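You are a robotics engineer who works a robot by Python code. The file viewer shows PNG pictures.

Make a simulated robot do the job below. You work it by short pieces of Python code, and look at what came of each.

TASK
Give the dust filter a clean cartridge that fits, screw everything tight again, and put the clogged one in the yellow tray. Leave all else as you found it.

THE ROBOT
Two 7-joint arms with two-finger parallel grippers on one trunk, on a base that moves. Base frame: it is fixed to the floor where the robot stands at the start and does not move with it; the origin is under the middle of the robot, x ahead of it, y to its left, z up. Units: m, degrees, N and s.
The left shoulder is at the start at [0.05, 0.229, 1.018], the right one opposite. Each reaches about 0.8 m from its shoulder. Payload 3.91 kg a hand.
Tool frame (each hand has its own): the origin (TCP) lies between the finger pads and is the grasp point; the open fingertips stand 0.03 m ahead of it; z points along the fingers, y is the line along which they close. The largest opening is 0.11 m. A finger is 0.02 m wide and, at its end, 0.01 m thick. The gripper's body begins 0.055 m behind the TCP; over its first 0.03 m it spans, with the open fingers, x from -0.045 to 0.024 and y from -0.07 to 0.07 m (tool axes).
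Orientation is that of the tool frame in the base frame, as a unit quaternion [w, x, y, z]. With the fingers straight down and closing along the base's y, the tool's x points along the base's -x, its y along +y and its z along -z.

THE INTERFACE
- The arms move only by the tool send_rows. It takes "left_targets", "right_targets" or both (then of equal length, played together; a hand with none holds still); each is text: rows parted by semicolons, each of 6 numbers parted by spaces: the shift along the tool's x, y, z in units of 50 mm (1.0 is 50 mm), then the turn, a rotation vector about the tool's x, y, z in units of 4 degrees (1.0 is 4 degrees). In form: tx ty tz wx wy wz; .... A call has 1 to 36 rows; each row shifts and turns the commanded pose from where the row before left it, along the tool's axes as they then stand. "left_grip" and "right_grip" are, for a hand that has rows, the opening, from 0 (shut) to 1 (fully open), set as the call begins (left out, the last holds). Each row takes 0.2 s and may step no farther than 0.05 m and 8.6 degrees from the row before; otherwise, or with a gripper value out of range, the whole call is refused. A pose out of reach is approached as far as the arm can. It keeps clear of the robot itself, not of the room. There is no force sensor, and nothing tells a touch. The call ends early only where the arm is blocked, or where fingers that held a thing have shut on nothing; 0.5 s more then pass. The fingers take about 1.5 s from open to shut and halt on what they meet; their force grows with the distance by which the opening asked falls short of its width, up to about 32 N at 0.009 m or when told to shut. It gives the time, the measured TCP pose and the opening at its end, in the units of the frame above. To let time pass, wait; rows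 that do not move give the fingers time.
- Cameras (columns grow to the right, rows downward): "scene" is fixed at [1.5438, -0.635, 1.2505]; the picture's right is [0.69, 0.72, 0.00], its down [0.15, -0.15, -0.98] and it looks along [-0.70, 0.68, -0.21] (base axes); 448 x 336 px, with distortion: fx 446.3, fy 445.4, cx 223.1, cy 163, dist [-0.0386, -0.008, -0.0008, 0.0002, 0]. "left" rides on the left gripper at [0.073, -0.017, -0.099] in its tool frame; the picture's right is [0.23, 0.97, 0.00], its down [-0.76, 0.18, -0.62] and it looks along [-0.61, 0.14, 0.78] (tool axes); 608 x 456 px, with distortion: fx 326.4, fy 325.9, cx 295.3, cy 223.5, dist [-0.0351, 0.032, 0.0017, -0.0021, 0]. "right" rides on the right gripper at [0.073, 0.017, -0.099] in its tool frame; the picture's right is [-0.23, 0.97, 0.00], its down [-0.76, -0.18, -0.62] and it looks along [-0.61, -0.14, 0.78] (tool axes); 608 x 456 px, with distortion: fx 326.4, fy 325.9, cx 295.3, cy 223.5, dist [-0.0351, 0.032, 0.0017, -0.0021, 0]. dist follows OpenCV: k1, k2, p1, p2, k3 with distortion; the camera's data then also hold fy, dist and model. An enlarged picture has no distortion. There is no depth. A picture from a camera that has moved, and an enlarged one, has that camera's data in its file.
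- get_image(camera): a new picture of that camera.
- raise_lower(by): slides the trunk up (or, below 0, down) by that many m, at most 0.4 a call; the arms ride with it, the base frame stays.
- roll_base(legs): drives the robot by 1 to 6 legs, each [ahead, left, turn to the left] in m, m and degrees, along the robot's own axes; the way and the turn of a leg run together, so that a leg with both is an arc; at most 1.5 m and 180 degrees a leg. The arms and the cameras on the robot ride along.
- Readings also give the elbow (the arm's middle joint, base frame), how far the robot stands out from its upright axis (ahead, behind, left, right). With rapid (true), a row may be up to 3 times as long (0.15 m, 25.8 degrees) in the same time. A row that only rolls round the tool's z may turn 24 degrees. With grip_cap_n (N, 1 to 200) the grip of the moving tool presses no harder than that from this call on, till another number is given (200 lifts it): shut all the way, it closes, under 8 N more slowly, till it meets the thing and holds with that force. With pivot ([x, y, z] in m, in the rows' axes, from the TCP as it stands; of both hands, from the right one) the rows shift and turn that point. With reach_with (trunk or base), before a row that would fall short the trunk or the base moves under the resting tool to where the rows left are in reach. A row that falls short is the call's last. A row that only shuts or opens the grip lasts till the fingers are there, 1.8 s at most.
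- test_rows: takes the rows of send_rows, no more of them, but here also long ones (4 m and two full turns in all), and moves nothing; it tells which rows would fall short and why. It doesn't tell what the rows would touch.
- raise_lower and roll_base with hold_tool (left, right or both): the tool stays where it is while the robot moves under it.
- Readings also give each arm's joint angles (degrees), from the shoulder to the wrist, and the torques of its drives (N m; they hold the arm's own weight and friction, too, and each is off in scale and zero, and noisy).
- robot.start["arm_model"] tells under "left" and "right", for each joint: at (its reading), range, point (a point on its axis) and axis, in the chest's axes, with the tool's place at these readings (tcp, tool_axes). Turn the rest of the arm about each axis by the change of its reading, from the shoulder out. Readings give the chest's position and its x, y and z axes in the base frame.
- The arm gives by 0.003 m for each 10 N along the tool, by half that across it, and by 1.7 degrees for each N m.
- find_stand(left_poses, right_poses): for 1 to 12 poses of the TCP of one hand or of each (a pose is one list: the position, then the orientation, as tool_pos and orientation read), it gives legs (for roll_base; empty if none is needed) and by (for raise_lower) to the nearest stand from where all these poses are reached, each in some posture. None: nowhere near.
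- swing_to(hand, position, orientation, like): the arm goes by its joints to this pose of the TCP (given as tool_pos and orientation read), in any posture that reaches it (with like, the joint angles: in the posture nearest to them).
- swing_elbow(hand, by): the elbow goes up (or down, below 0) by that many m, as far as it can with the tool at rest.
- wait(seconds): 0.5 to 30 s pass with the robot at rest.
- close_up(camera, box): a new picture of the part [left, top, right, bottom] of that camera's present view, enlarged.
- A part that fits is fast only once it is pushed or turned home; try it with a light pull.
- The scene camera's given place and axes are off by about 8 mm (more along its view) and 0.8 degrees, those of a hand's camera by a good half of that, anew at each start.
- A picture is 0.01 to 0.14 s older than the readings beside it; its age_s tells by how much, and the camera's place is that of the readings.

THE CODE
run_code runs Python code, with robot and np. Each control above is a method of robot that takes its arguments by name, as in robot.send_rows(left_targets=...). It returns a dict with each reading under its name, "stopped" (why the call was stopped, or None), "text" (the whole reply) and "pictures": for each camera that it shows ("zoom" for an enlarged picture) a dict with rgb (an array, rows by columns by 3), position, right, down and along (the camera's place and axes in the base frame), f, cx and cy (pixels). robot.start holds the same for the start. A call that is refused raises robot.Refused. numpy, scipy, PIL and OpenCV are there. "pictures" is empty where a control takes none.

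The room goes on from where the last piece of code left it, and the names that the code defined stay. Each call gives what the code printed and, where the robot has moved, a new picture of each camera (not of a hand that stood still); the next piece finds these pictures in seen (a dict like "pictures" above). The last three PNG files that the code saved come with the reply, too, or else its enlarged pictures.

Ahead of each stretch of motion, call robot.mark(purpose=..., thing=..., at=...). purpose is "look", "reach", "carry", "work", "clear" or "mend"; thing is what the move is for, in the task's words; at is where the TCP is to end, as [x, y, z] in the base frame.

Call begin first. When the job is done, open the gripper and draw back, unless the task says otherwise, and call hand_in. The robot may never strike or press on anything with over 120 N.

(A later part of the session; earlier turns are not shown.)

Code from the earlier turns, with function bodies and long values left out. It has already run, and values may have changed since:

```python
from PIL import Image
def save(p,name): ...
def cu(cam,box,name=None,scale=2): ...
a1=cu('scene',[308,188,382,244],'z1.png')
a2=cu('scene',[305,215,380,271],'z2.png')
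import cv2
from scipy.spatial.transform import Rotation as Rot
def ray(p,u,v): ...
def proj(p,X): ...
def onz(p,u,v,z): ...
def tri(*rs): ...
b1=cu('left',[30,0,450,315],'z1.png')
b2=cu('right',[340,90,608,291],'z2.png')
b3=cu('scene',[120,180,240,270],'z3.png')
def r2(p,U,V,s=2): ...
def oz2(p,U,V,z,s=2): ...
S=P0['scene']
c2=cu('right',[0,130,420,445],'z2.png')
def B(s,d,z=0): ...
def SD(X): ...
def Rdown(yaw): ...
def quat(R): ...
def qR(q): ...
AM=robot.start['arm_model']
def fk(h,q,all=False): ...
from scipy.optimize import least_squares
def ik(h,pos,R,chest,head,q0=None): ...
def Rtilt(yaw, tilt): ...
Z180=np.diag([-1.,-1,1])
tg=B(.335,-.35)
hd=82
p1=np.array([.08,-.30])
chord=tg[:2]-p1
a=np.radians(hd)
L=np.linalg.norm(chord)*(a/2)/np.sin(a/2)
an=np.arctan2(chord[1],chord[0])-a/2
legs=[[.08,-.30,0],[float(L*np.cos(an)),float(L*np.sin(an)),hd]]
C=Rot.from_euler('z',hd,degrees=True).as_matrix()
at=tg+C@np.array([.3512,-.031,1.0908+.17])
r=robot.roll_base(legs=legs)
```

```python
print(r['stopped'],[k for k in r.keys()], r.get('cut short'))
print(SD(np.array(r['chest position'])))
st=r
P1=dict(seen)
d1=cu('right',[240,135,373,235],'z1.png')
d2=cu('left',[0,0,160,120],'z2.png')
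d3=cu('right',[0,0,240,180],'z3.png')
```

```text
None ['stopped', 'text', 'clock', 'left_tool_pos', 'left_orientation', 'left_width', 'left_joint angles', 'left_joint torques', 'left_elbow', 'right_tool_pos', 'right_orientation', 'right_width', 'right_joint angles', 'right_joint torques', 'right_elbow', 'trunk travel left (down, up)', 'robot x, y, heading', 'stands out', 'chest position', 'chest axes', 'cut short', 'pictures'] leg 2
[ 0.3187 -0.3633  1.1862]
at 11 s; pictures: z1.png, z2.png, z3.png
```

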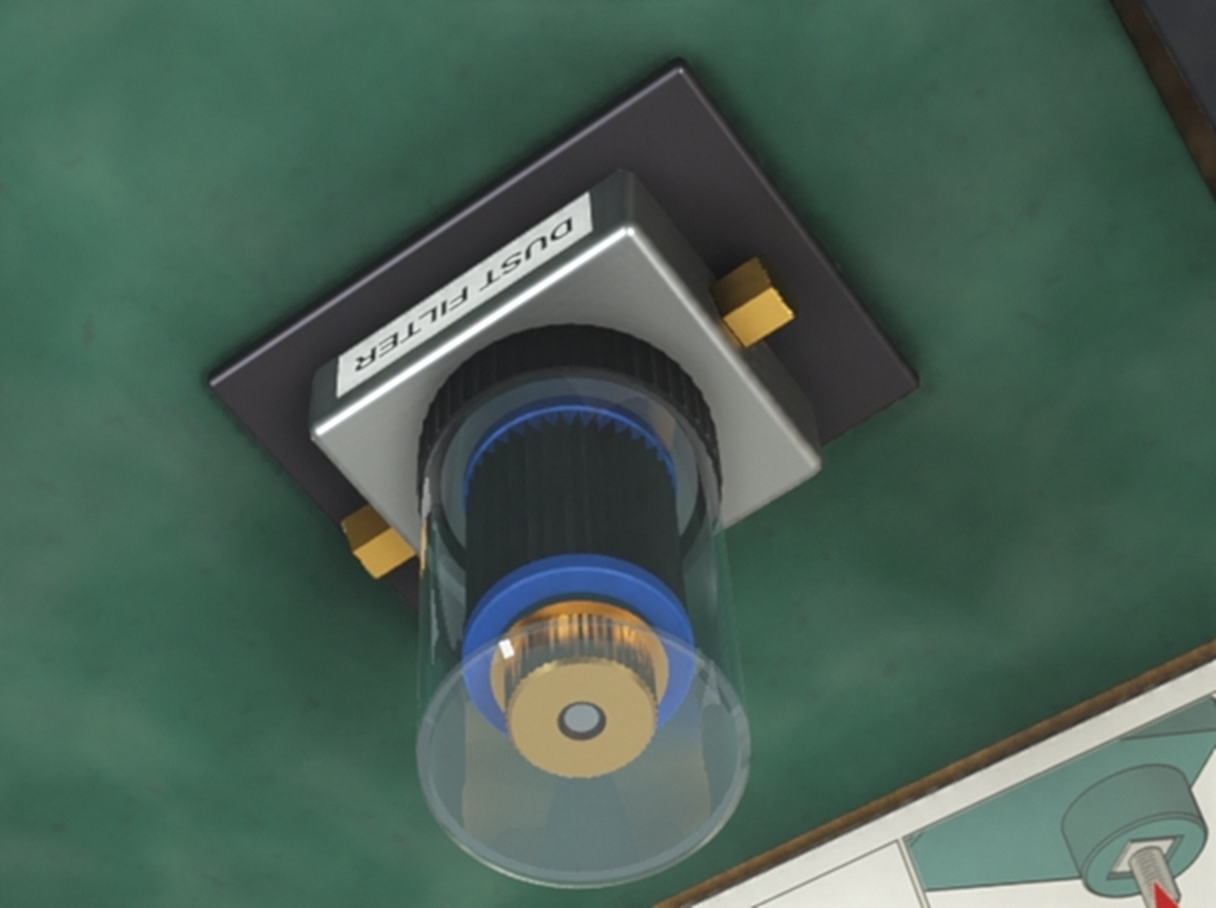

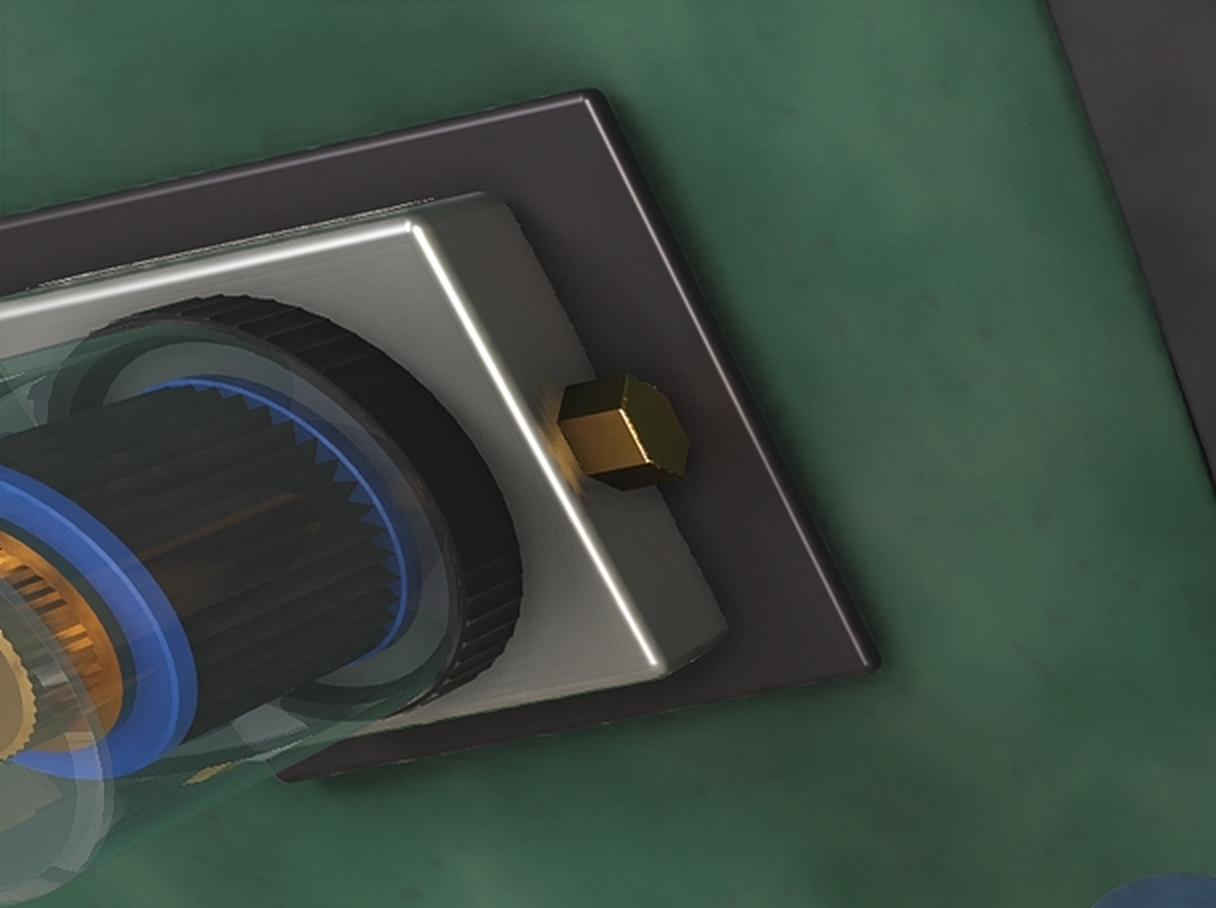

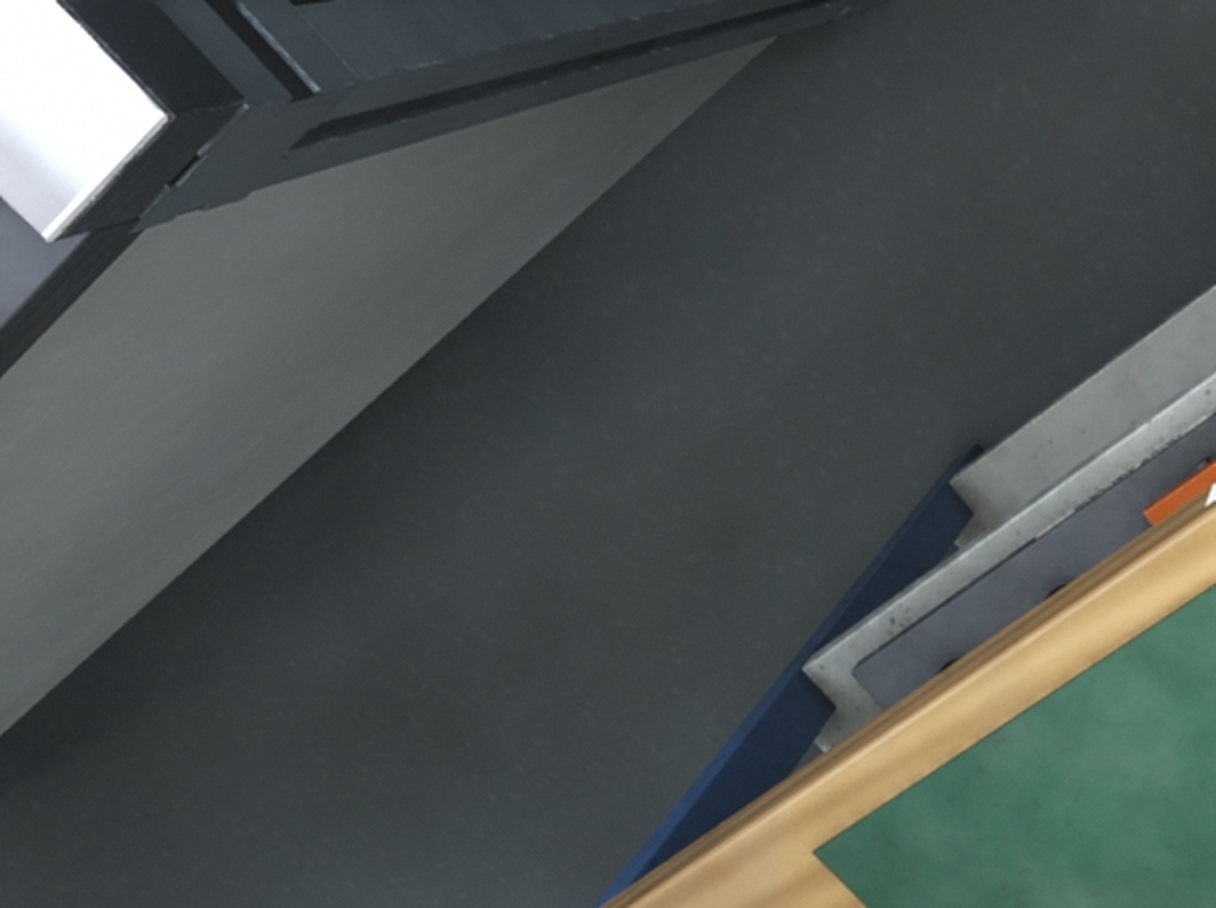

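```python
e1=cu('right',[310,0,570,195],'z1.png')
e2=cu('left',[150,0,490,255],'z2.png')
e3=cu('scene',[225,190,325,265],'z3.png')
```

```text
at 11 s; pictures: z1.png, z2.png, z3.png
```

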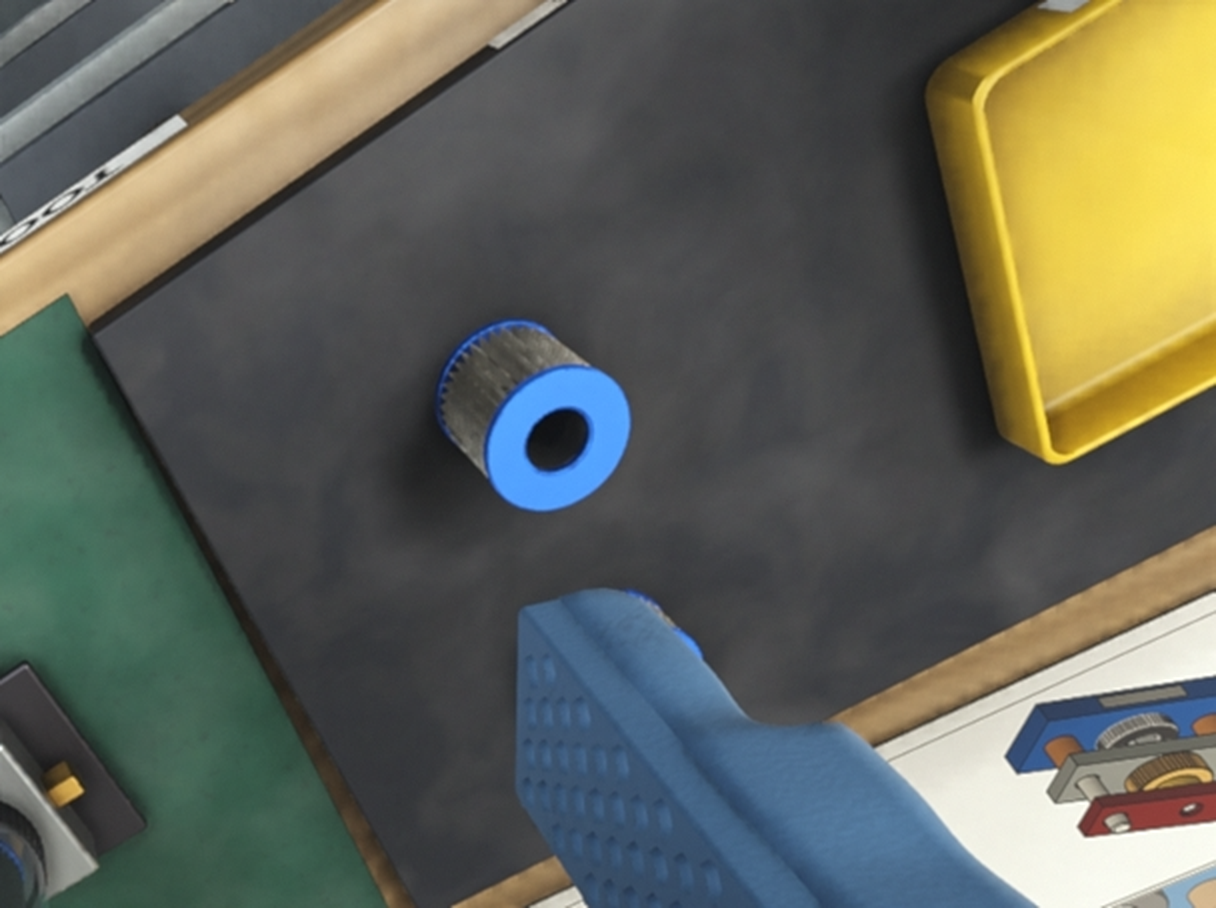

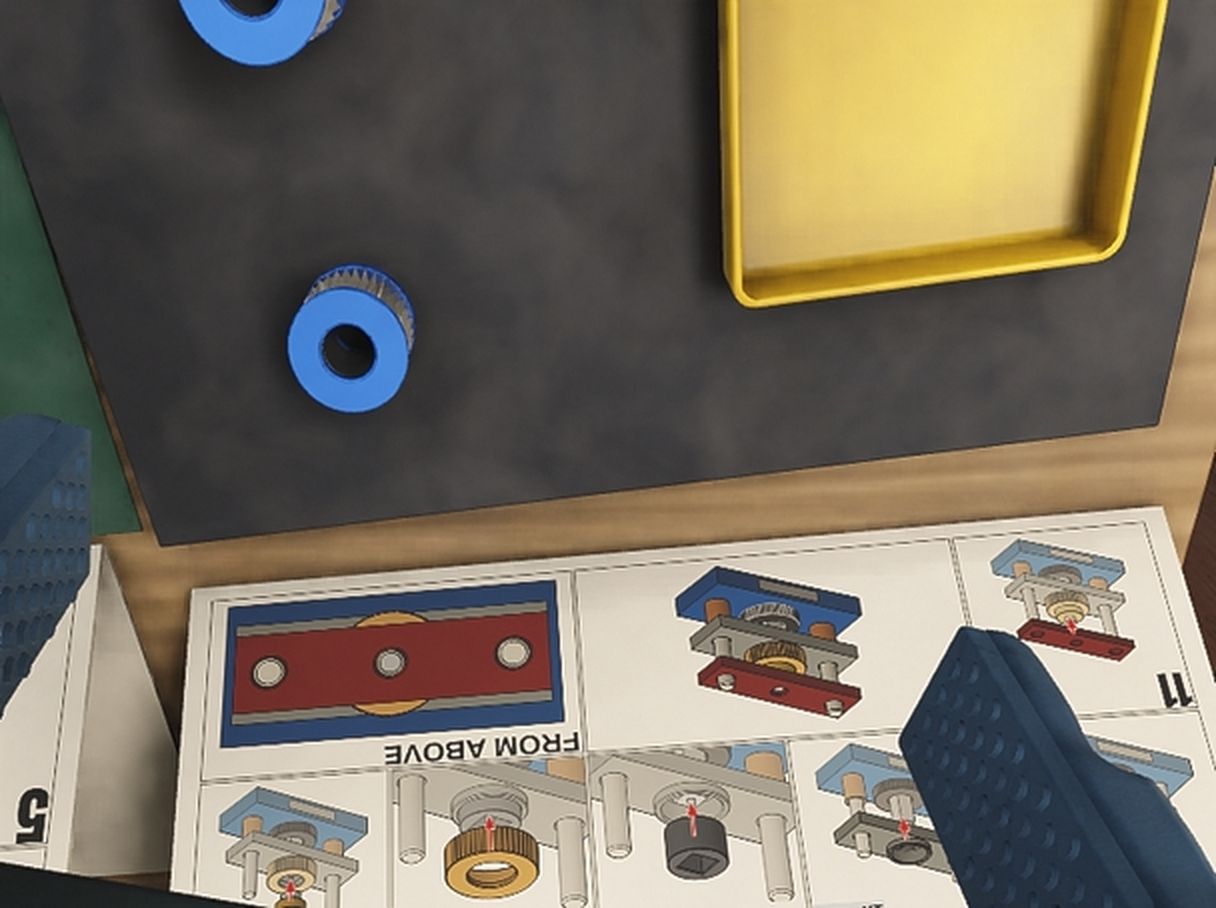

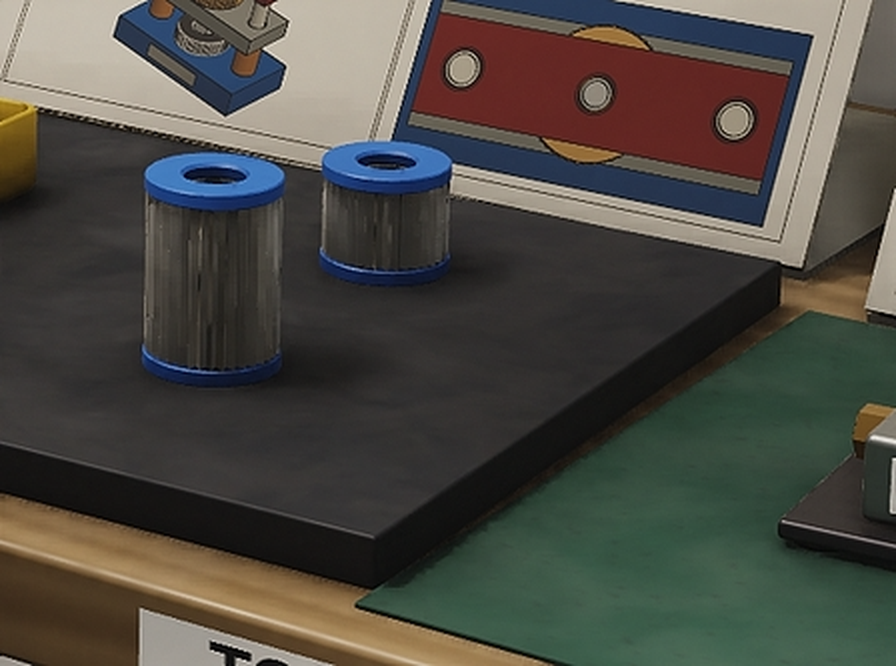

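```python
OBS=[] # (cam,pic,point,u,v,sigma m)
def ob(cam,p,pts,s=2,sig=.0005):
    for n,(U,V) in pts.items():OBS.append((cam,p,n,(U+.5)/s-.5,(V+.5)/s-.5,sig))
ob('left',b1,dict(bFL=(88,124),bBL=(1132,148),bFLb=(117,112)),sig=.001)
ob('right',b2,dict(bFL=(186,398),bFLb=(174,373)),sig=.001)
ob('scene',b3,dict(bFL=(167,288),bFLb=(167,323)))
ob('right',d1,dict(pFL=(682,68),pFR=(214,382),pBL=(914,382),kFL=(628,232),kFR=(318,432),kBL=(815,463),nut=(581,718)))
ob('left',d2,dict(pFL=(588,97),pBL=(868,663),kFL=(414,225),kBL=(656,665)))
ob('scene',a2,dict(pFL=(97,401),pFR=(666,524),kFL=(214,289),kFR=(581,360)))
ob('scene',a1,dict(nut=(441,177)))
ob('right',e1,dict(tall=(557,440),bFR=(94,336),matFL=(67,294)))
ob('left',e2,dict(short=(348,351),bBR=(160,546),bBL=(1159,425),matBL=(141,531),c1=(268,671),c2=(390,662),c3=(513,652)))
ob('scene',e3,dict(tall=(215,173),short=(387,160),bFR=(378,538),bBR=(780,264),matFL=(356,602),matBL=(808,311),c1=(736,120),c2=(595,94),c3=(463,68)))
CAL={c:np.zeros(6) for c in('scene','left','right')};PT={}
def cal(cam,p,c=None):
    c=CAL[cam] if c is None else c
    A=np.stack([p['right'],p['down'],p['along']],1)
    A2=A@Rot.from_rotvec(c[3:]).as_matrix()
    q=dict(p);q['position']=np.array(p['position'])+A@c[:3];q['right'],q['down'],q['along']=A2.T
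    return q
FIX={}
LEVEL=[['bFL','bBL','bFR','bBR'],['pFL','pFR','pBL'],['kFL','kFR','kBL'],['matFL','matBL']]
def BA(verbose=True):
    names=sorted({o[2] for o in OBS})
    for n in names:
        if n not in PT:PT[n]=tri(*[ray(cal(o[0],o[1]),o[3],o[4]) for o in OBS if o[2]==n])[0]
    cams=list(CAL);pre=[]
    for cam,p,n,u,v,sg in OBS:
        A=np.stack([p['right'],p['down'],p['along']],1);o,d=ray(p,u,v);pre.append((cams.index(cam),A,o,np.linalg.solve(A,d),names.index(n),sg))
    def f(x):
        c=x[:18].reshape(3,6);X=x[18:].reshape(-1,3);res=[]
        Rs=[Rot.from_rotvec(k[3:]).as_matrix() for k in c]
        for ci,A,o,dc,ni,sg in pre:
            res+=list(np.cross(X[ni]-o-A@c[ci,:3],A@Rs[ci]@dc)/sg)
        res+=list(c[0]/np.r_[.005,.005,.008,[.008]*3])
        for i in(1,2):res+=list(c[i]/np.r_[.003,.003,.004,[.005]*3])
        for L in LEVEL:
            z=np.array([X[names.index(n),2] for n in L]);res+=list((z-z.mean())/.0003)
        for n,(v,sg) in FIX.items():res+=list((X[names.index(n)]-v)/sg)
        return np.array(res)
    s=least_squares(f,np.r_[np.concatenate([CAL[c] for c in cams]),np.concatenate([PT[n] for n in names])])
    for i,c in enumerate(cams):CAL[c]=s.x[6*i:6*i+6]
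    sd=np.sqrt(np.diag(np.linalg.pinv(s.jac.T@s.jac)))
    for i,n in enumerate(names):
        PT[n]=s.x[18+3*i:21+3*i]
        if verbose:print(n,PT[n],SD(PT[n]),(sd[18+3*i:21+3*i]*1000).round(1))
    print(CAL);print([(o[0][0],o[2],round(float(np.linalg.norm(s.fun[3*i:3*i+3])*o[5]*1000),1)) for i,o in enumerate(OBS)])
BA()
```

```text
bBL [0.4469 0.3175 0.8342] [0.0417 0.3003 0.8342] [1.3 1.1 3. ]
bBR [0.8449 0.4018 0.8341] [0.4485 0.3008 0.8341] [1.4 1.6 3. ]
bFL [0.5033 0.047  0.8342] [0.0412 0.0241 0.8342] [1.6 1.5 3. ]
bFLb [0.5031 0.0467 0.82  ] [0.0408 0.0237 0.82  ] [1.6 1.5 3.1]
bFR [0.903  0.1317 0.8342] [0.4497 0.0245 0.8342] [1.7 1.6 3. ]
c1 [0.7969 0.442  0.8638] [0.4099 0.35   0.8638] [1.2 1.8 3.1]
c2 [0.7447 0.4327 0.8638] [0.3569 0.3517 0.8638] [1.1 1.7 3.2]
c3 [0.6933 0.4234 0.8642] [0.3046 0.3532 0.8642] [1.  1.6 3.2]
kBL [0.9633 0.3123 0.853 ] [0.546  0.1887 0.853 ] [1.8 1.6 2.9]
kFL [0.9798 0.2495 0.8529] [0.5492 0.124  0.8529] [1.9 1.6 2.9]
kFR [1.0526 0.2683 0.8531] [0.6242 0.1273 0.8531] [2.2 1.7 2.9]
matBL [0.8563 0.4022 0.8208] [0.4598 0.2988 0.8208] [1.4 1.7 3.1]
matFL [0.9068 0.1193 0.8208] [0.4509 0.0115 0.8208] [1.7 1.6 3.1]
nut [1.0079 0.2908 0.9427] [0.5852 0.1585 0.9427] [1.9 1.7 2.8]
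pBL [0.941  0.3175 0.8269] [0.5253 0.1985 0.8269] [1.8 1.6 3. ]
pFL [0.9623 0.2343 0.827 ] [0.5289 0.1126 0.827 ] [1.8 1.6 3. ]
pFR [1.0753 0.2635 0.827 ] [0.6455 0.118  0.827 ] [2.3 1.8 3. ]
short [0.76   0.3028 0.8711] [0.3451 0.2214 0.8711] [1.  1.4 3.1]
tall [0.7833 0.1954 0.8953] [0.3458 0.1115 0.8953] [1.3 1.6 3. ]
{'scene': array([-0.0003,  0.0004,  0.0002,  0.0109,  0.0029, -0.0041]), 'left': array([-0.0026,  0.0022, -0.0004, -0.0007, -0.0046, -0.0016]), 'right': array([ 0.0018, -0.0011,  0.0016,  0.0019,  0.0058,  0.0016])}
[('l', 'bFL', 0.7), ('l', 'bBL', 0.3), ('l', 'bFLb', 0.3), ('r', 'bFL', 0.6), ('r', 'bFLb', 0.5), ('s', 'bFL', 0.1), ('s', 'bFLb', 0.1), ('r', 'pFL', 0.1), ('r', 'pFR', 0.3), ('r', 'pBL', 0.1), ('r', 'kFL', 0.7), ('r', 'kFR', 0.1), ('r', 'kBL', 0.1), ('r', 'nut', 0.1), ('l', 'pFL', 0.2), ('l', 'pBL', 0.1), ('l', 'kFL', 0.2), ('l', 'kBL', 0.1), ('s', 'pFL', 0.1), ('s', 'pFR', 0.3), ('s', 'kFL', 0.6), ('s', 'kFR', 0.2), ('s', 'nut', 0.1), ('r', 'tall', 0.1), ('r', 'bFR', 0.3), ('r', 'matFL', 0.1), ('l', 'short', 0.1), ('l', 'bBR', 0.2), ('l', 'bBL', 0.1), ('l', 'matBL', 0.3), ('l', 'c1', 0.4), ('l', 'c2', 0.1), ('l', 'c3', 0.0), ('s', 'tall', 0.1), ('s', 'short', 0.1), ('s', 'bFR', 0.3), ('s', 'bBR', 0.3), ('s', 'matFL', 0.1), ('s', 'matBL', 0.3), ('s', 'c1', 0.4), ('s', 'c2', 0.1), ('s', 'c3', 0.0)]
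at 11 s; pictures: none, as the robot has not moved
```

```python
def overlay(cam,p,circs,name,s=2,pts=[]):
    q=cal(cam,p);im=cv2.resize(np.ascontiguousarray(p['rgb']).astype(np.uint8),None,fx=s,fy=s,interpolation=cv2.INTER_CUBIC)
    t=np.linspace(0,2*np.pi,48,endpoint=False)
    cols=[(255,0,0),(0,255,0),(255,255,0),(255,0,255),(0,255,255),(255,128,0),(255,255,255)]
    for i,(x,y,z,rr) in enumerate(circs):
        for u,v in proj(q,np.c_[x+rr*np.cos(t),y+rr*np.sin(t),z+0*t]):
            cv2.circle(im,(int(((u+.5)*s-.5)*16),int(((v+.5)*s-.5)*16)),20,cols[i%7],-1,cv2.LINE_AA,4)
    for X in pts:
        u,v=proj(q,X)[0];cv2.drawMarker(im,(int((u+.5)*s),int((v+.5)*s)),(255,0,0),cv2.MARKER_CROSS,12,1)
    Image.fromarray(im).save(name)
fx,fy=PT['nut'][:2]
cs=[(fx,fy,.9427,.0135),(fx,fy,.953,.029),(fx,fy,.855,.0305),(fx,fy,.870,.0305),(fx,fy,.9255,.021),(fx,fy,.869,.021)]
overlay('scene',a1,cs,'z1.png');overlay('right',d1,cs,'z2.png')
def pose(h):return np.array(st[h+'_tool_pos']),qR(st[h+'_orientation'])
p,R=pose('right')
overlay('right',P1['right'],[],'z3.png',pts=[p+R@np.array([x,y,.03]) for x in(-.01,.01) for y in(-.055,.055)])
```

```text
at 11 s; pictures: z1.png, z2.png, z3.png
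```

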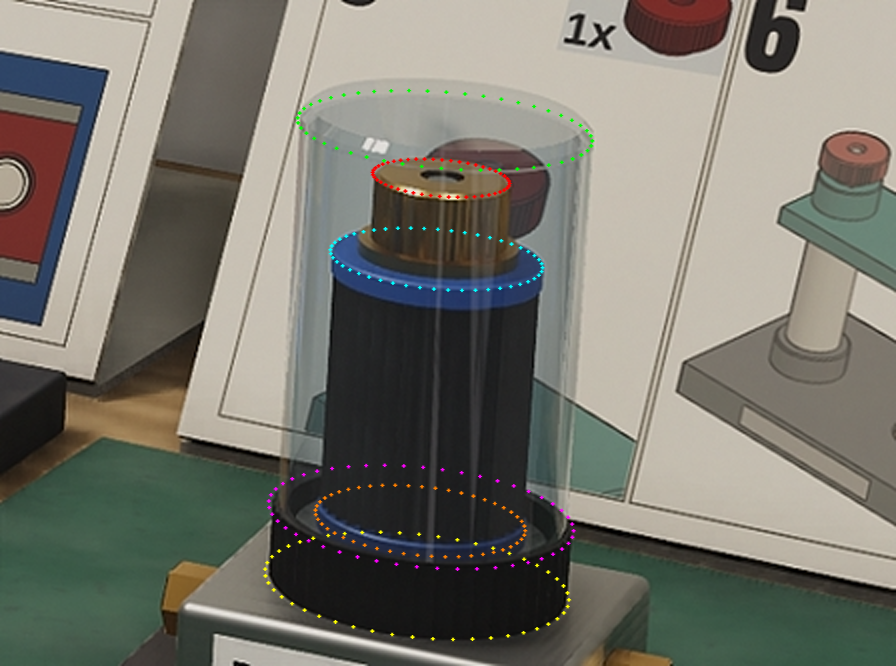

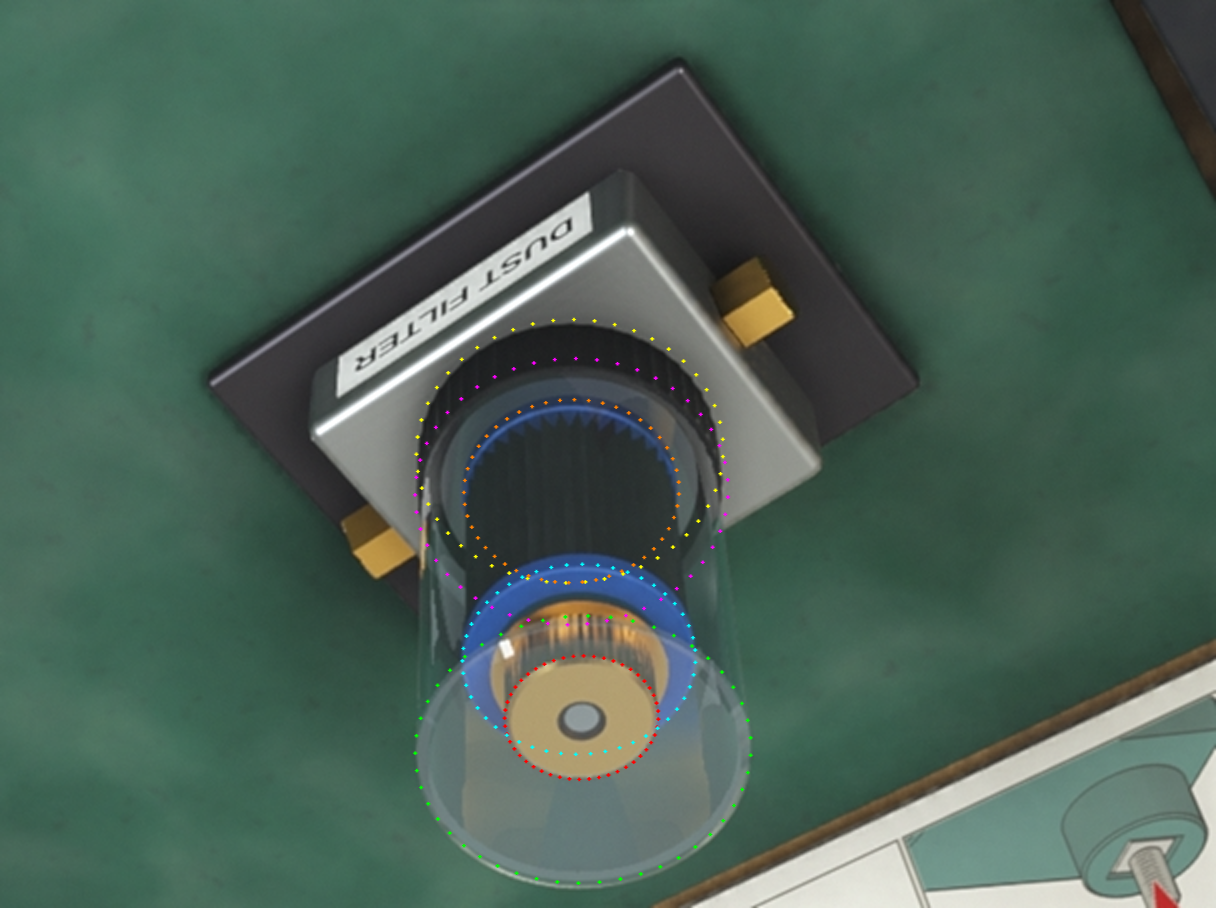

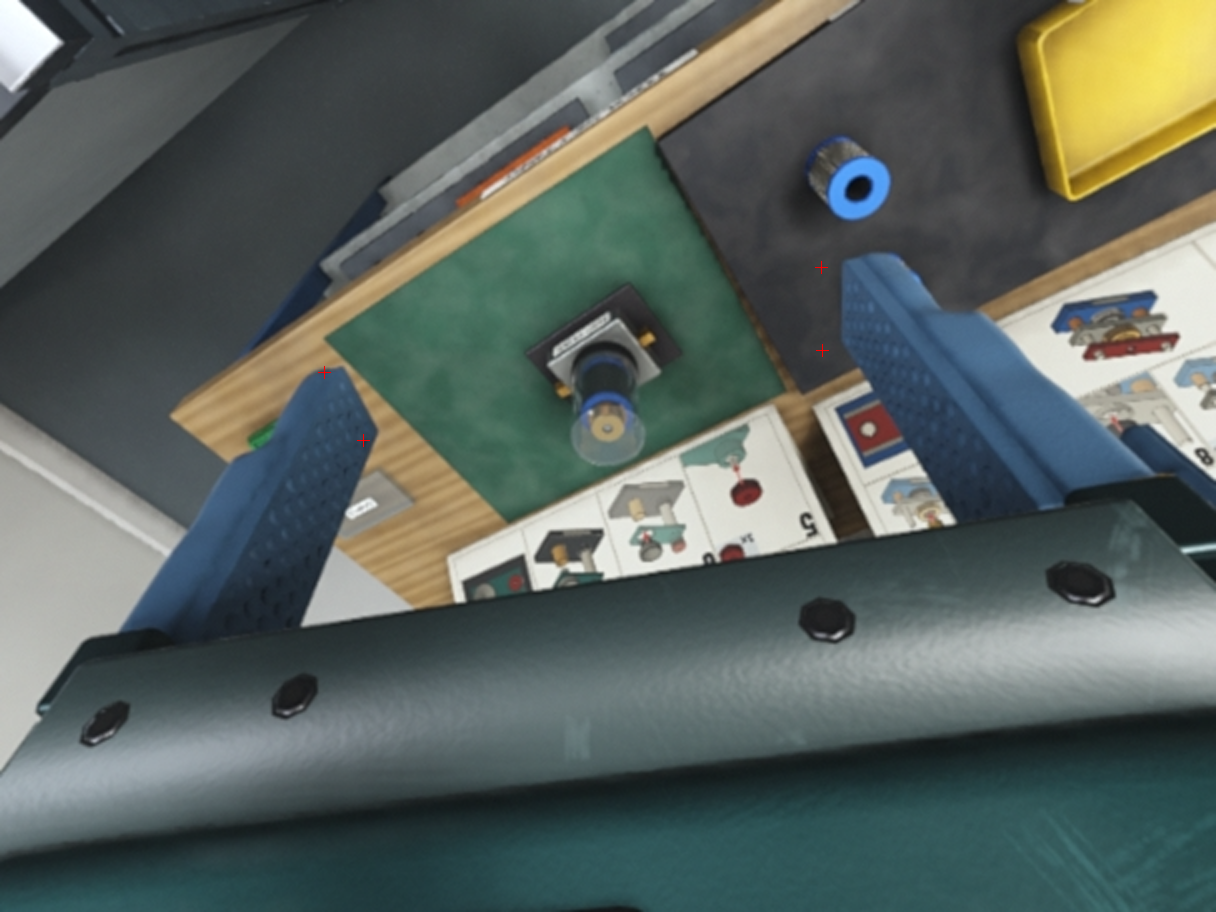

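```python
def fing(cam,pic,rd,pts,tag):
    p=np.array(rd[cam+'_tool_pos']);R=qR(rd[cam+'_orientation']);w=rd[cam+'_width']/2
    for (sx,sy),uv in pts.items():
        n=f'f_{cam[0]}{tag}{sx}{sy}';X=p+R@np.array([sx*.01,sy*w,.03]);PT[n]=X;FIX[n]=(X,np.array([.0007,.0007,.001]));ob(cam,pic,{n:uv},sig=.0003)
fing('right',e1,st,{(1,1):(521,608),(-1,1):(517,791)},'a')
fing('right',c2,robot.start,{(1,-1):(494,154),(-1,-1):(545,247)},'a')
fing('left',e2,st,{(1,1):(961,628),(-1,1):(900,742),(1,-1):(90,431),(-1,-1):(89,574)},'a')
BA()
for n in FIX:print(n,(PT[n]-FIX[n][0])*1000)
```

```text
bBL [0.4475 0.3179 0.8324] [0.0424 0.3006 0.8324] [1.  0.9 1.6]
bBR [0.846  0.4037 0.8323] [0.45   0.3024 0.8323] [1.  1.4 1.6]
bFL [0.5058 0.0454 0.8324] [0.0432 0.0219 0.8324] [1.2 1.  1.5]
bFLb [0.5055 0.045  0.818 ] [0.0429 0.0217 0.818 ] [1.2 1.  1.6]
bFR [0.9055 0.1328 0.8324] [0.4524 0.0251 0.8324] [1.2 1.2 1.6]
c1 [0.7976 0.4439 0.8619] [0.411  0.3517 0.8619] [0.9 1.5 1.7]
c2 [0.7453 0.4345 0.8619] [0.3578 0.3533 0.8619] [0.8 1.5 1.8]
c3 [0.6937 0.425  0.8622] [0.3054 0.3547 0.8622] [0.8 1.5 1.8]
f_la-1-1 [0.7582 0.2451 1.1486] [0.3314 0.1653 1.1486] [0.5 0.5 0.8]
f_la-11 [0.6491 0.2617 1.1487] [0.228  0.204  1.1487] [0.5 0.5 0.8]
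f_la1-1 [0.755  0.226  1.1492] [0.3244 0.1473 1.1492] [0.5 0.5 0.9]
f_la11 [0.6466 0.2428 1.1493] [0.2217 0.186  1.1493] [0.5 0.5 0.8]
f_ra-1-1 [ 0.3604 -0.0862  1.0603] [-0.1262 -0.0769  1.0603] [0.5 0.6 0.8]
f_ra-11 [0.8859 0.0845 1.2315] [ 0.4232 -0.0181  1.2315] [0.5 0.6 0.8]
f_ra1-1 [ 0.3411 -0.086   1.061 ] [-0.145  -0.0726  1.061 ] [0.5 0.6 0.8]
f_ra11 [0.8831 0.0656 1.2324] [ 0.4166 -0.0361  1.2324] [0.5 0.5 0.9]
kBL [0.9652 0.3142 0.8514] [0.5482 0.1902 0.8514] [1.4 1.4 1.5]
kFL [0.982  0.2513 0.8513] [0.5517 0.1252 0.8513] [1.3 1.2 1.5]
kFR [1.0548 0.2705 0.8514] [0.6269 0.129  0.8514] [1.6 1.4 1.5]
matBL [0.8575 0.4041 0.8189] [0.4614 0.3004 0.8189] [1.1 1.5 1.7]
matFL [0.9094 0.1204 0.819 ] [0.4536 0.0121 0.819 ] [1.2 1.2 1.7]
nut [1.0101 0.2926 0.9416] [0.5877 0.1598 0.9416] [1.3 1.3 1.5]
pBL [0.9428 0.3194 0.8252] [0.5274 0.1999 0.8252] [1.3 1.4 1.6]
pFL [0.9645 0.2359 0.8253] [0.5314 0.1138 0.8253] [1.3 1.3 1.6]
pFR [1.0777 0.2658 0.8252] [0.6483 0.1197 0.8252] [1.7 1.4 1.6]
short [0.7609 0.3043 0.8691] [0.3463 0.2227 0.8691] [0.8 1.1 1.7]
tall [0.7852 0.1962 0.8937] [0.3478 0.1119 0.8937] [1.1 1.3 1.7]
{'scene': array([ 0.0045,  0.001 , -0.0046,  0.0101, -0.0002, -0.0059]), 'left': array([-0.0025,  0.0038,  0.0008,  0.0025, -0.0055, -0.0048]), 'right': array([-0.002 ,  0.0008,  0.0035,  0.0031,  0.0106, -0.0011])}
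[('l', 'bFL', 0.5), ('l', 'bBL', 0.5), ('l', 'bFLb', 0.3), ('r', 'bFL', 0.4), ('r', 'bFLb', 0.1), ('s', 'bFL', 0.1), ('s', 'bFLb', 0.1), ('r', 'pFL', 0.2), ('r', 'pFR', 0.4), ('r', 'pBL', 0.2), ('r', 'kFL', 0.7), ('r', 'kFR', 0.1), ('r', 'kBL', 0.2), ('r', 'nut', 0.1), ('l', 'pFL', 0.2), ('l', 'pBL', 0.1), ('l', 'kFL', 0.2), ('l', 'kBL', 0.2), ('s', 'pFL', 0.1), ('s', 'pFR', 0.4), ('s', 'kFL', 0.6), ('s', 'kFR', 0.2), ('s', 'nut', 0.1), ('r', 'tall', 0.1), ('r', 'bFR', 0.1), ('r', 'matFL', 0.3), ('l', 'short', 0.1), ('l', 'bBR', 0.2), ('l', 'bBL', 0.1), ('l', 'matBL', 0.2), ('l', 'c1', 0.4), ('l', 'c2', 0.1), ('l', 'c3', 0.0), ('s', 'tall', 0.1), ('s', 'short', 0.1), ('s', 'bFR', 0.1), ('s', 'bBR', 0.3), ('s', 'matFL', 0.3), ('s', 'matBL', 0.2), ('s', 'c1', 0.4), ('s', 'c2', 0.1), ('s', 'c3', 0.0), ('r', 'f_ra11', 0.2), ('r', 'f_ra-11', 0.1), ('r', 'f_ra1-1', 0.0), ('r', 'f_ra-1-1', 0.1), ('l', 'f_la11', 0.1), ('l', 'f_la-11', 0.1), ('l', 'f_la1-1', 0.0), ('l', 'f_la-1-1', 0.1)]
f_ra11 [-0.3822  0.6141  0.8514]
f_ra-11 [-0.6928 -0.2072  0.0162]
f_ra1-1 [ 0.0696 -0.1211  0.2076]
f_ra-1-1 [-0.6285 -0.2874 -0.4986]
f_la11 [0.2822 0.4155 0.1827]
f_la-11 [-0.2495 -0.4327 -0.3686]
f_la1-1 [-0.0537  0.1271  0.0671]
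f_la-1-1 [ 0.0795 -0.5406 -0.5482]
at 11 s; pictures: none, as the robot has not moved
```

```python
def yaw_of(R):return np.degrees(np.arctan2(-R[1,0],-R[0,0]))
CMD={h:pose(h) for h in('left','right')}
YAW={h:yaw_of(CMD[h][1]) for h in CMD}
def rows(h,poses):
    p,R=CMD[h];out=[]
    for q,Q in poses:
        t=R.T@(q-p)/.05;w=np.degrees(Rot.from_matrix(R.T@Q).as_rotvec())/4
        out.append(' '.join('%.5f'%(0 if abs(x)<5e-6 else x) for x in np.r_[t,w]));p,R=q,Q
    return '; '.join(out)
def ease(n,a=.2):
    t=(np.arange(n)+.5)/n;v=np.minimum(1,np.minimum(t,1-t)/a+.25);return np.cumsum(v)/v.sum()
def curve(h,way,yaw=None,step=.03,rad=.05,n=None,dyaw=8.4,yf=(0,1)):
    pts=[CMD[h][0]]+[np.array(w,float) for w in way];D=[pts[0]]
    for i in range(1,len(pts)-1):
        a,b,c=pts[i-1:i+2];la=np.linalg.norm(b-a);lc=np.linalg.norm(c-b)
        A=b+(a-b)/la*min(rad,la*.5);Cc=b+(c-b)/lc*min(rad,lc*.5)
        D+=[(1-t)**2*A+2*t*(1-t)*b+t*t*Cc for t in np.linspace(0,1,12)]
    D=np.array(D+[pts[-1]]);s=np.r_[0,np.cumsum(np.linalg.norm(np.diff(D,axis=0),axis=1))]
    y0=YAW[h];y1=y0 if yaw is None else yaw
    def yy(e):return y0+(y1-y0)*np.clip((e-yf[0])/(yf[1]-yf[0]),0,1)
    if n is None:
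        n=1
        while np.diff(np.r_[0,ease(n)]).max()*s[-1]>step or np.abs(np.diff(np.r_[y0,yy(ease(n))])).max()>dyaw:n+=1
    return [(np.array([np.interp(e*s[-1],s,D[:,k]) for k in range(3)]),yy(e)) for e in ease(n)]
def PS(path):return [(p,Rdown(y)) for p,y in path]
def show(h):
    p,R=pose(h);e=np.degrees(Rot.from_matrix(R@CMD[h][1].T).as_rotvec())
    print(h,'t',st['clock'],'pos',p,'err mm',((p-CMD[h][0])*1000).round(1),'yaw',round(YAW[h],1),'rot err',e.round(2),'w',st[h+'_width'],'\n   q',st[h+'_joint angles'],'tq',st[h+'_joint torques'],'stopped',st['stopped'])
def go(left=None,right=None,**kw):
    global st
    a={}
    for h,pa in(('left',left),('right',right)):
        if pa:a[h+'_targets']=rows(h,PS(pa))
    st=robot.send_rows(**a,**kw)
    for h,pa in(('left',left),('right',right)):
        if pa:CMD[h]=PS(pa)[-1];YAW[h]=pa[-1][1];show(h)
    ex={k:v for k,v in st.items() if k not in robot.start}
    if ex:print(ex)
    return st['stopped'] is None
def test(h,pa,**kw):
    print(len(pa),robot.test_rows(**{h+'_targets':rows(h,PS(pa))},**kw)['text'])
fx,fy=PT['nut'][:2]
for y in(-200,120):print(ik('right',[fx,fy,.93],Rdown(y),np.array(st['chest position']),81.3,q0=[83,13,-93,71,-94,83,-42-y]))
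pa=curve('right',[[fx,fy,1.05],[fx,fy,.93]],yaw=-200,rad=.06,dyaw=14)
test('right',pa)
pa2=curve('right',[[fx,fy,1.05],[fx,fy,.93]],yaw=-200,rad=.06);print(len(pa2))
```

```text
(array([ 83.9,   9.8, -92.1,  53.8, -93. ,  83.9, 145.7]), 0.0, array([ 0.6895, -0.1213,  1.1527]))
(array([  86. ,   10.4,  -96.5,   55.9,  -90. ,   81.4, -172. ]), 4.3, array([ 0.693 , -0.122 ,  1.1624]))
23 every row is in reach
38
at 11 s; pictures: scene
```

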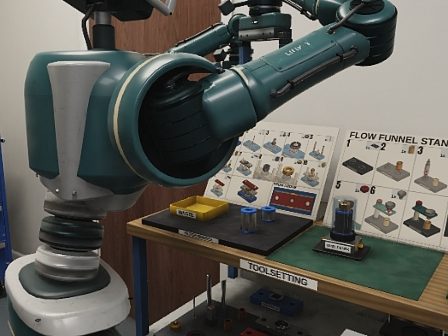

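```python
pa=curve('right',[[fx,fy,1.06],[fx,fy,.93]],rad=.06,n=36)
pa=[(p,y) for (p,_),y in zip(pa,np.linspace(YAW['right'],-212,37)[1:])]
robot.mark(purpose='reach',thing='dust filter bowl',at=[fx,fy,.93])
go(right=pa,right_grip=.8)
g1=cu('right',[160,60,460,285],'z1.png')
g2=cu('scene',[285,170,405,260],'z2.png')
```

```text
right t 18.4 pos [1.009  0.2943 0.9287] err mm [-1.1  1.7 -1.3] yaw -212.0 rot err [-0.19  0.17 -0.16] w 0.088 
   q [99.1, 3.8, -127.8, 52.9, -58.1, 67.7, 153.1] tq [16.56, 0.65, 4.26, -4.37, 0.14, -0.03, 0.07] stopped None
{"right joints allow a turn about the tool's z of": [20.0, -330.0]}
at 18 s; pictures: scene, right, z1.png, z2.png
```

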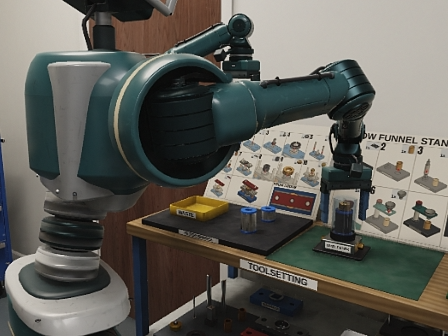

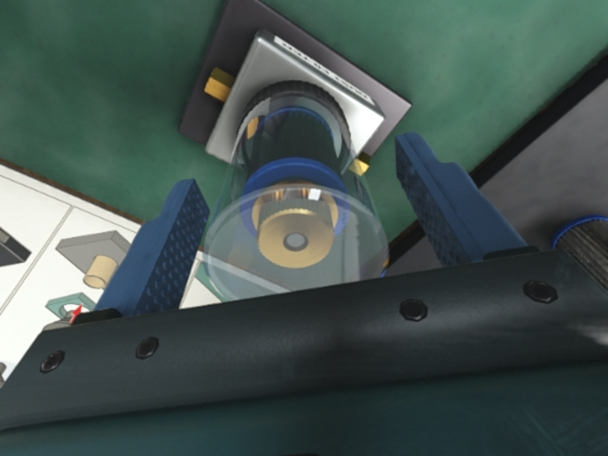

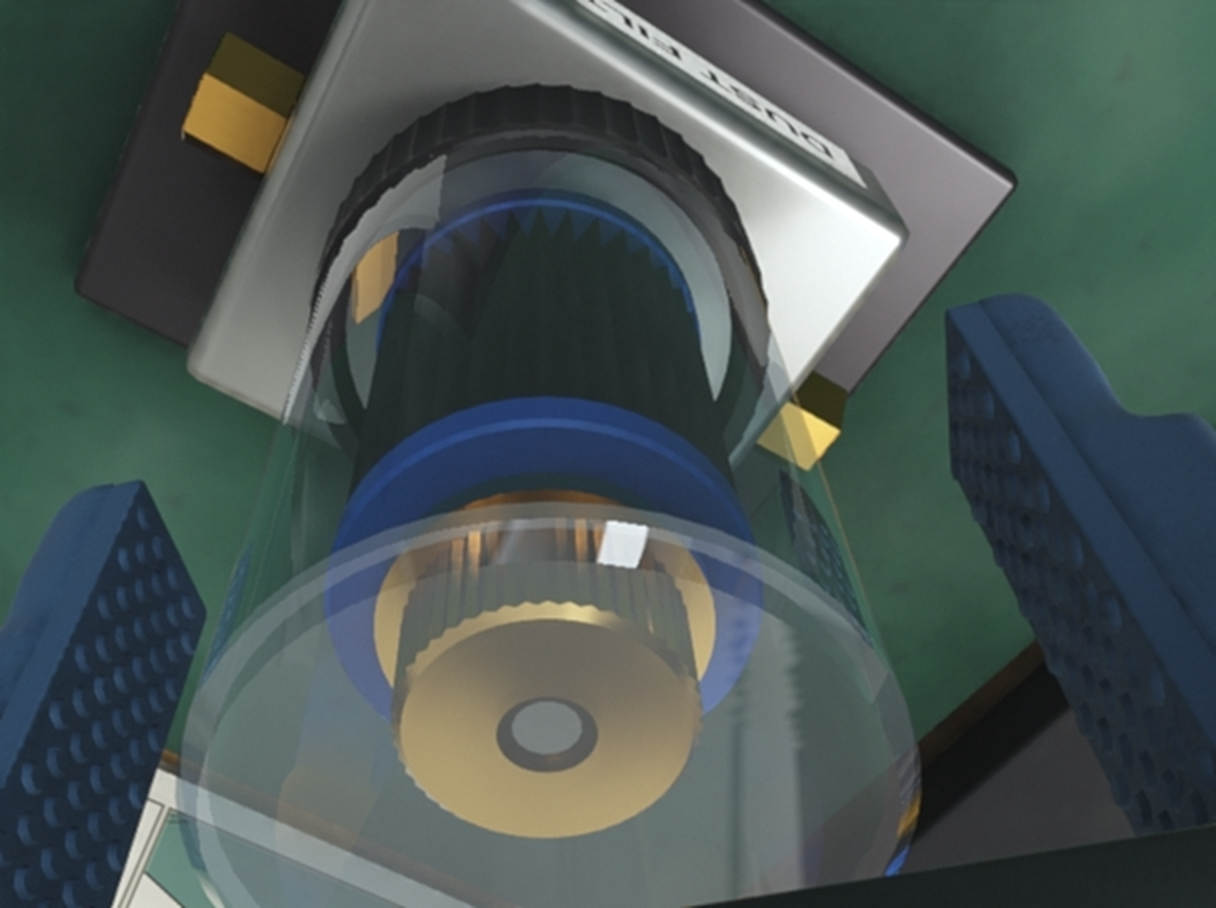

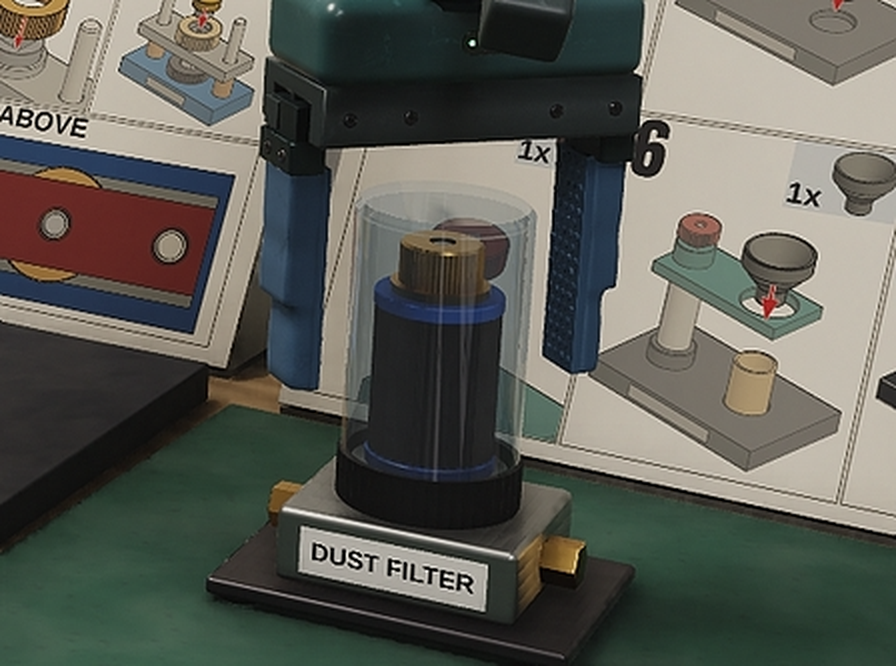

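```python
ob('right',g1,dict(nut=(547,734)),sig=.0003)
ob('right',g1,dict(kFL=(897,240),pFL=(1011,183)),sig=.0007)
fing('right',g1,st,{(1,1):(947,313),(-1,1):(952,474),(1,-1):(142,481),(-1,-1):(206,611)},'b')
ob('scene',g2,{'f_rb1-1':(572,373),'f_rb-1-1':(545,358),'f_rb11':(318,388)})
BA(False)
for n in('nut','tall','kFL','matFL','bFR'):print(n,PT[n])
for n in FIX:print(n,(PT[n]-FIX[n][0])*1000)
p,R=pose('right');print('nut in tool',R.T@(PT['nut']-p))
print(g1['position'],p+R@np.array([.073,.017,-.099]))
```

```text
{'scene': array([ 0.007 , -0.0006, -0.0014,  0.0101, -0.0018, -0.0071]), 'left': array([-0.0027,  0.0035,  0.0004, -0.0012, -0.0032, -0.0079]), 'right': array([-0.0023, -0.0001,  0.0019, -0.0024,  0.0133,  0.0015])}
[('l', 'bFL', 0.5), ('l', 'bBL', 0.6), ('l', 'bFLb', 0.2), ('r', 'bFL', 0.5), ('r', 'bFLb', 0.1), ('s', 'bFL', 0.1), ('s', 'bFLb', 0.0), ('r', 'pFL', 0.1), ('r', 'pFR', 0.3), ('r', 'pBL', 0.1), ('r', 'kFL', 0.7), ('r', 'kFR', 0.1), ('r', 'kBL', 0.1), ('r', 'nut', 0.1), ('l', 'pFL', 0.2), ('l', 'pBL', 0.1), ('l', 'kFL', 0.2), ('l', 'kBL', 0.1), ('s', 'pFL', 0.1), ('s', 'pFR', 0.4), ('s', 'kFL', 0.8), ('s', 'kFR', 0.3), ('s', 'nut', 0.5), ('r', 'tall', 0.0), ('r', 'bFR', 0.3), ('r', 'matFL', 0.1), ('l', 'short', 0.1), ('l', 'bBR', 0.2), ('l', 'bBL', 0.2), ('l', 'matBL', 0.3), ('l', 'c1', 0.4), ('l', 'c2', 0.1), ('l', 'c3', 0.1), ('s', 'tall', 0.0), ('s', 'short', 0.1), ('s', 'bFR', 0.3), ('s', 'bBR', 0.3), ('s', 'matFL', 0.1), ('s', 'matBL', 0.3), ('s', 'c1', 0.4), ('s', 'c2', 0.1), ('s', 'c3', 0.1), ('r', 'f_ra11', 0.2), ('r', 'f_ra-11', 0.2), ('r', 'f_ra1-1', 0.1), ('r', 'f_ra-1-1', 0.2), ('l', 'f_la11', 0.1), ('l', 'f_la-11', 0.1), ('l', 'f_la1-1', 0.1), ('l', 'f_la-1-1', 0.1), ('r', 'nut', 0.2), ('r', 'kFL', 0.6), ('r', 'pFL', 0.5), ('r', 'f_rb11',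 0.1), ('r', 'f_rb-11', 0.1), ('r', 'f_rb1-1', 0.3), ('r', 'f_rb-1-1', 0.2), ('s', 'f_rb1-1', 0.6), ('s', 'f_rb-1-1', 0.9), ('s', 'f_rb11', 0.7)]
nut [1.0095 0.294  0.9432]
tall [0.7842 0.1979 0.8951]
kFL [0.9811 0.2532 0.8531]
matFL [0.9085 0.1221 0.8208]
bFR [0.9046 0.1345 0.8341]
f_ra11 [-1.004   0.3268  0.8505]
f_ra-11 [-1.2917 -0.3357  0.0993]
f_ra1-1 [-0.3676 -0.3528  0.0237]
f_ra-1-1 [-0.9115 -0.5374 -0.6015]
f_la11 [0.1673 0.3501 0.2234]
f_la-11 [-0.4158 -0.4593 -0.2507]
f_la1-1 [0.0321 0.297  0.275 ]
f_la-1-1 [ 0.1116 -0.339  -0.3007]
f_rb11 [-1.1136  0.042  -0.0931]
f_rb-11 [-0.277  -0.0837  0.3591]
f_rb1-1 [-0.4247  0.435   0.139 ]
f_rb-1-1 [ 0.4204  0.3455 -0.8698]
nut in tool [ 0.0006  0.0001 -0.0145]
[1.0615 0.2407 1.0267] [1.0621 0.2414 1.0277]
at 18 s; pictures: none, as the robot has not moved
```

```python
CMD['right']=pose('right')
fx,fy=1.0094,.2941
def hold(h,n=1):return [(CMD[h][0].copy(),YAW[h])]*n
def turn(h,ang,dz=0,per=20,xy=None):
    n=int(np.ceil(abs(ang)/per-1e-9));p=CMD[h][0].copy();q=p+[0,0,dz]
    if xy is not None:q[:2]=xy
    return [(p+(q-p)*k/n,YAW[h]+ang*k/n) for k in range(1,n+1)]
robot.mark(purpose='reach',thing='dust filter bowl',at=[fx,fy,.9287])
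go(right=[(np.array([fx,fy,.9287]),-212)]*2,right_grip=0)
```

```text
right t 19.6 pos [1.0096 0.2942 0.9293] err mm [0.2 0.1 0.6] yaw -212 rot err [-0.03 -0.11 -0.16] w 0.0574 
   q [99.4, 3.9, -127.9, 53.5, -58.4, 67.4, 153.4] tq [15.76, -0.02, 4.64, -3.71, 0.49, 0.35, 0.2] stopped None
{"right joints allow a turn about the tool's z of": [20.0, -330.0]}
at 20 s; pictures: scene, right
```

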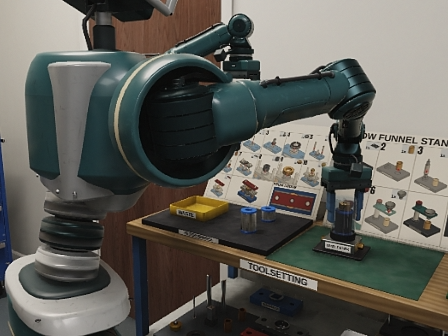

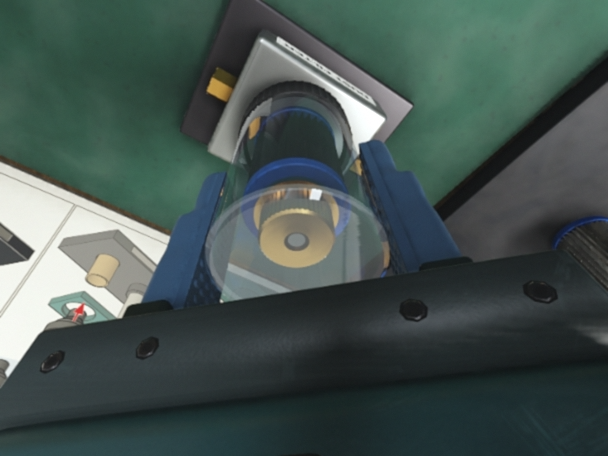

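```python
h0=cu('right',[220,60,380,180],'z1.png',1)
robot.mark(purpose='work',thing='dust filter bowl',at=[fx,fy,.929])
go(right=turn('right',15,.0001,per=5))
h1=cu('right',[220,60,380,180],'z2.png',1)
h2=cu('scene',[305,215,380,271],'z3.png')
```

```text
right t 20.6 pos [1.0095 0.2942 0.9294] err mm [0.1 0.1 0.6] yaw -197.0 rot err [ 0.23 -0.03 -0.36] w 0.0574 
   q [98.8, 4.4, -126.2, 53.5, -60.2, 68.1, 139.1] tq [14.76, -0.01, 4.88, -2.41, 0.41, 0.15, -0.06] stopped None
{"right joints allow a turn about the tool's z of": [40.0, -310.0]}
at 21 s; pictures: scene, right, z1.png, z2.png, z3.png
```

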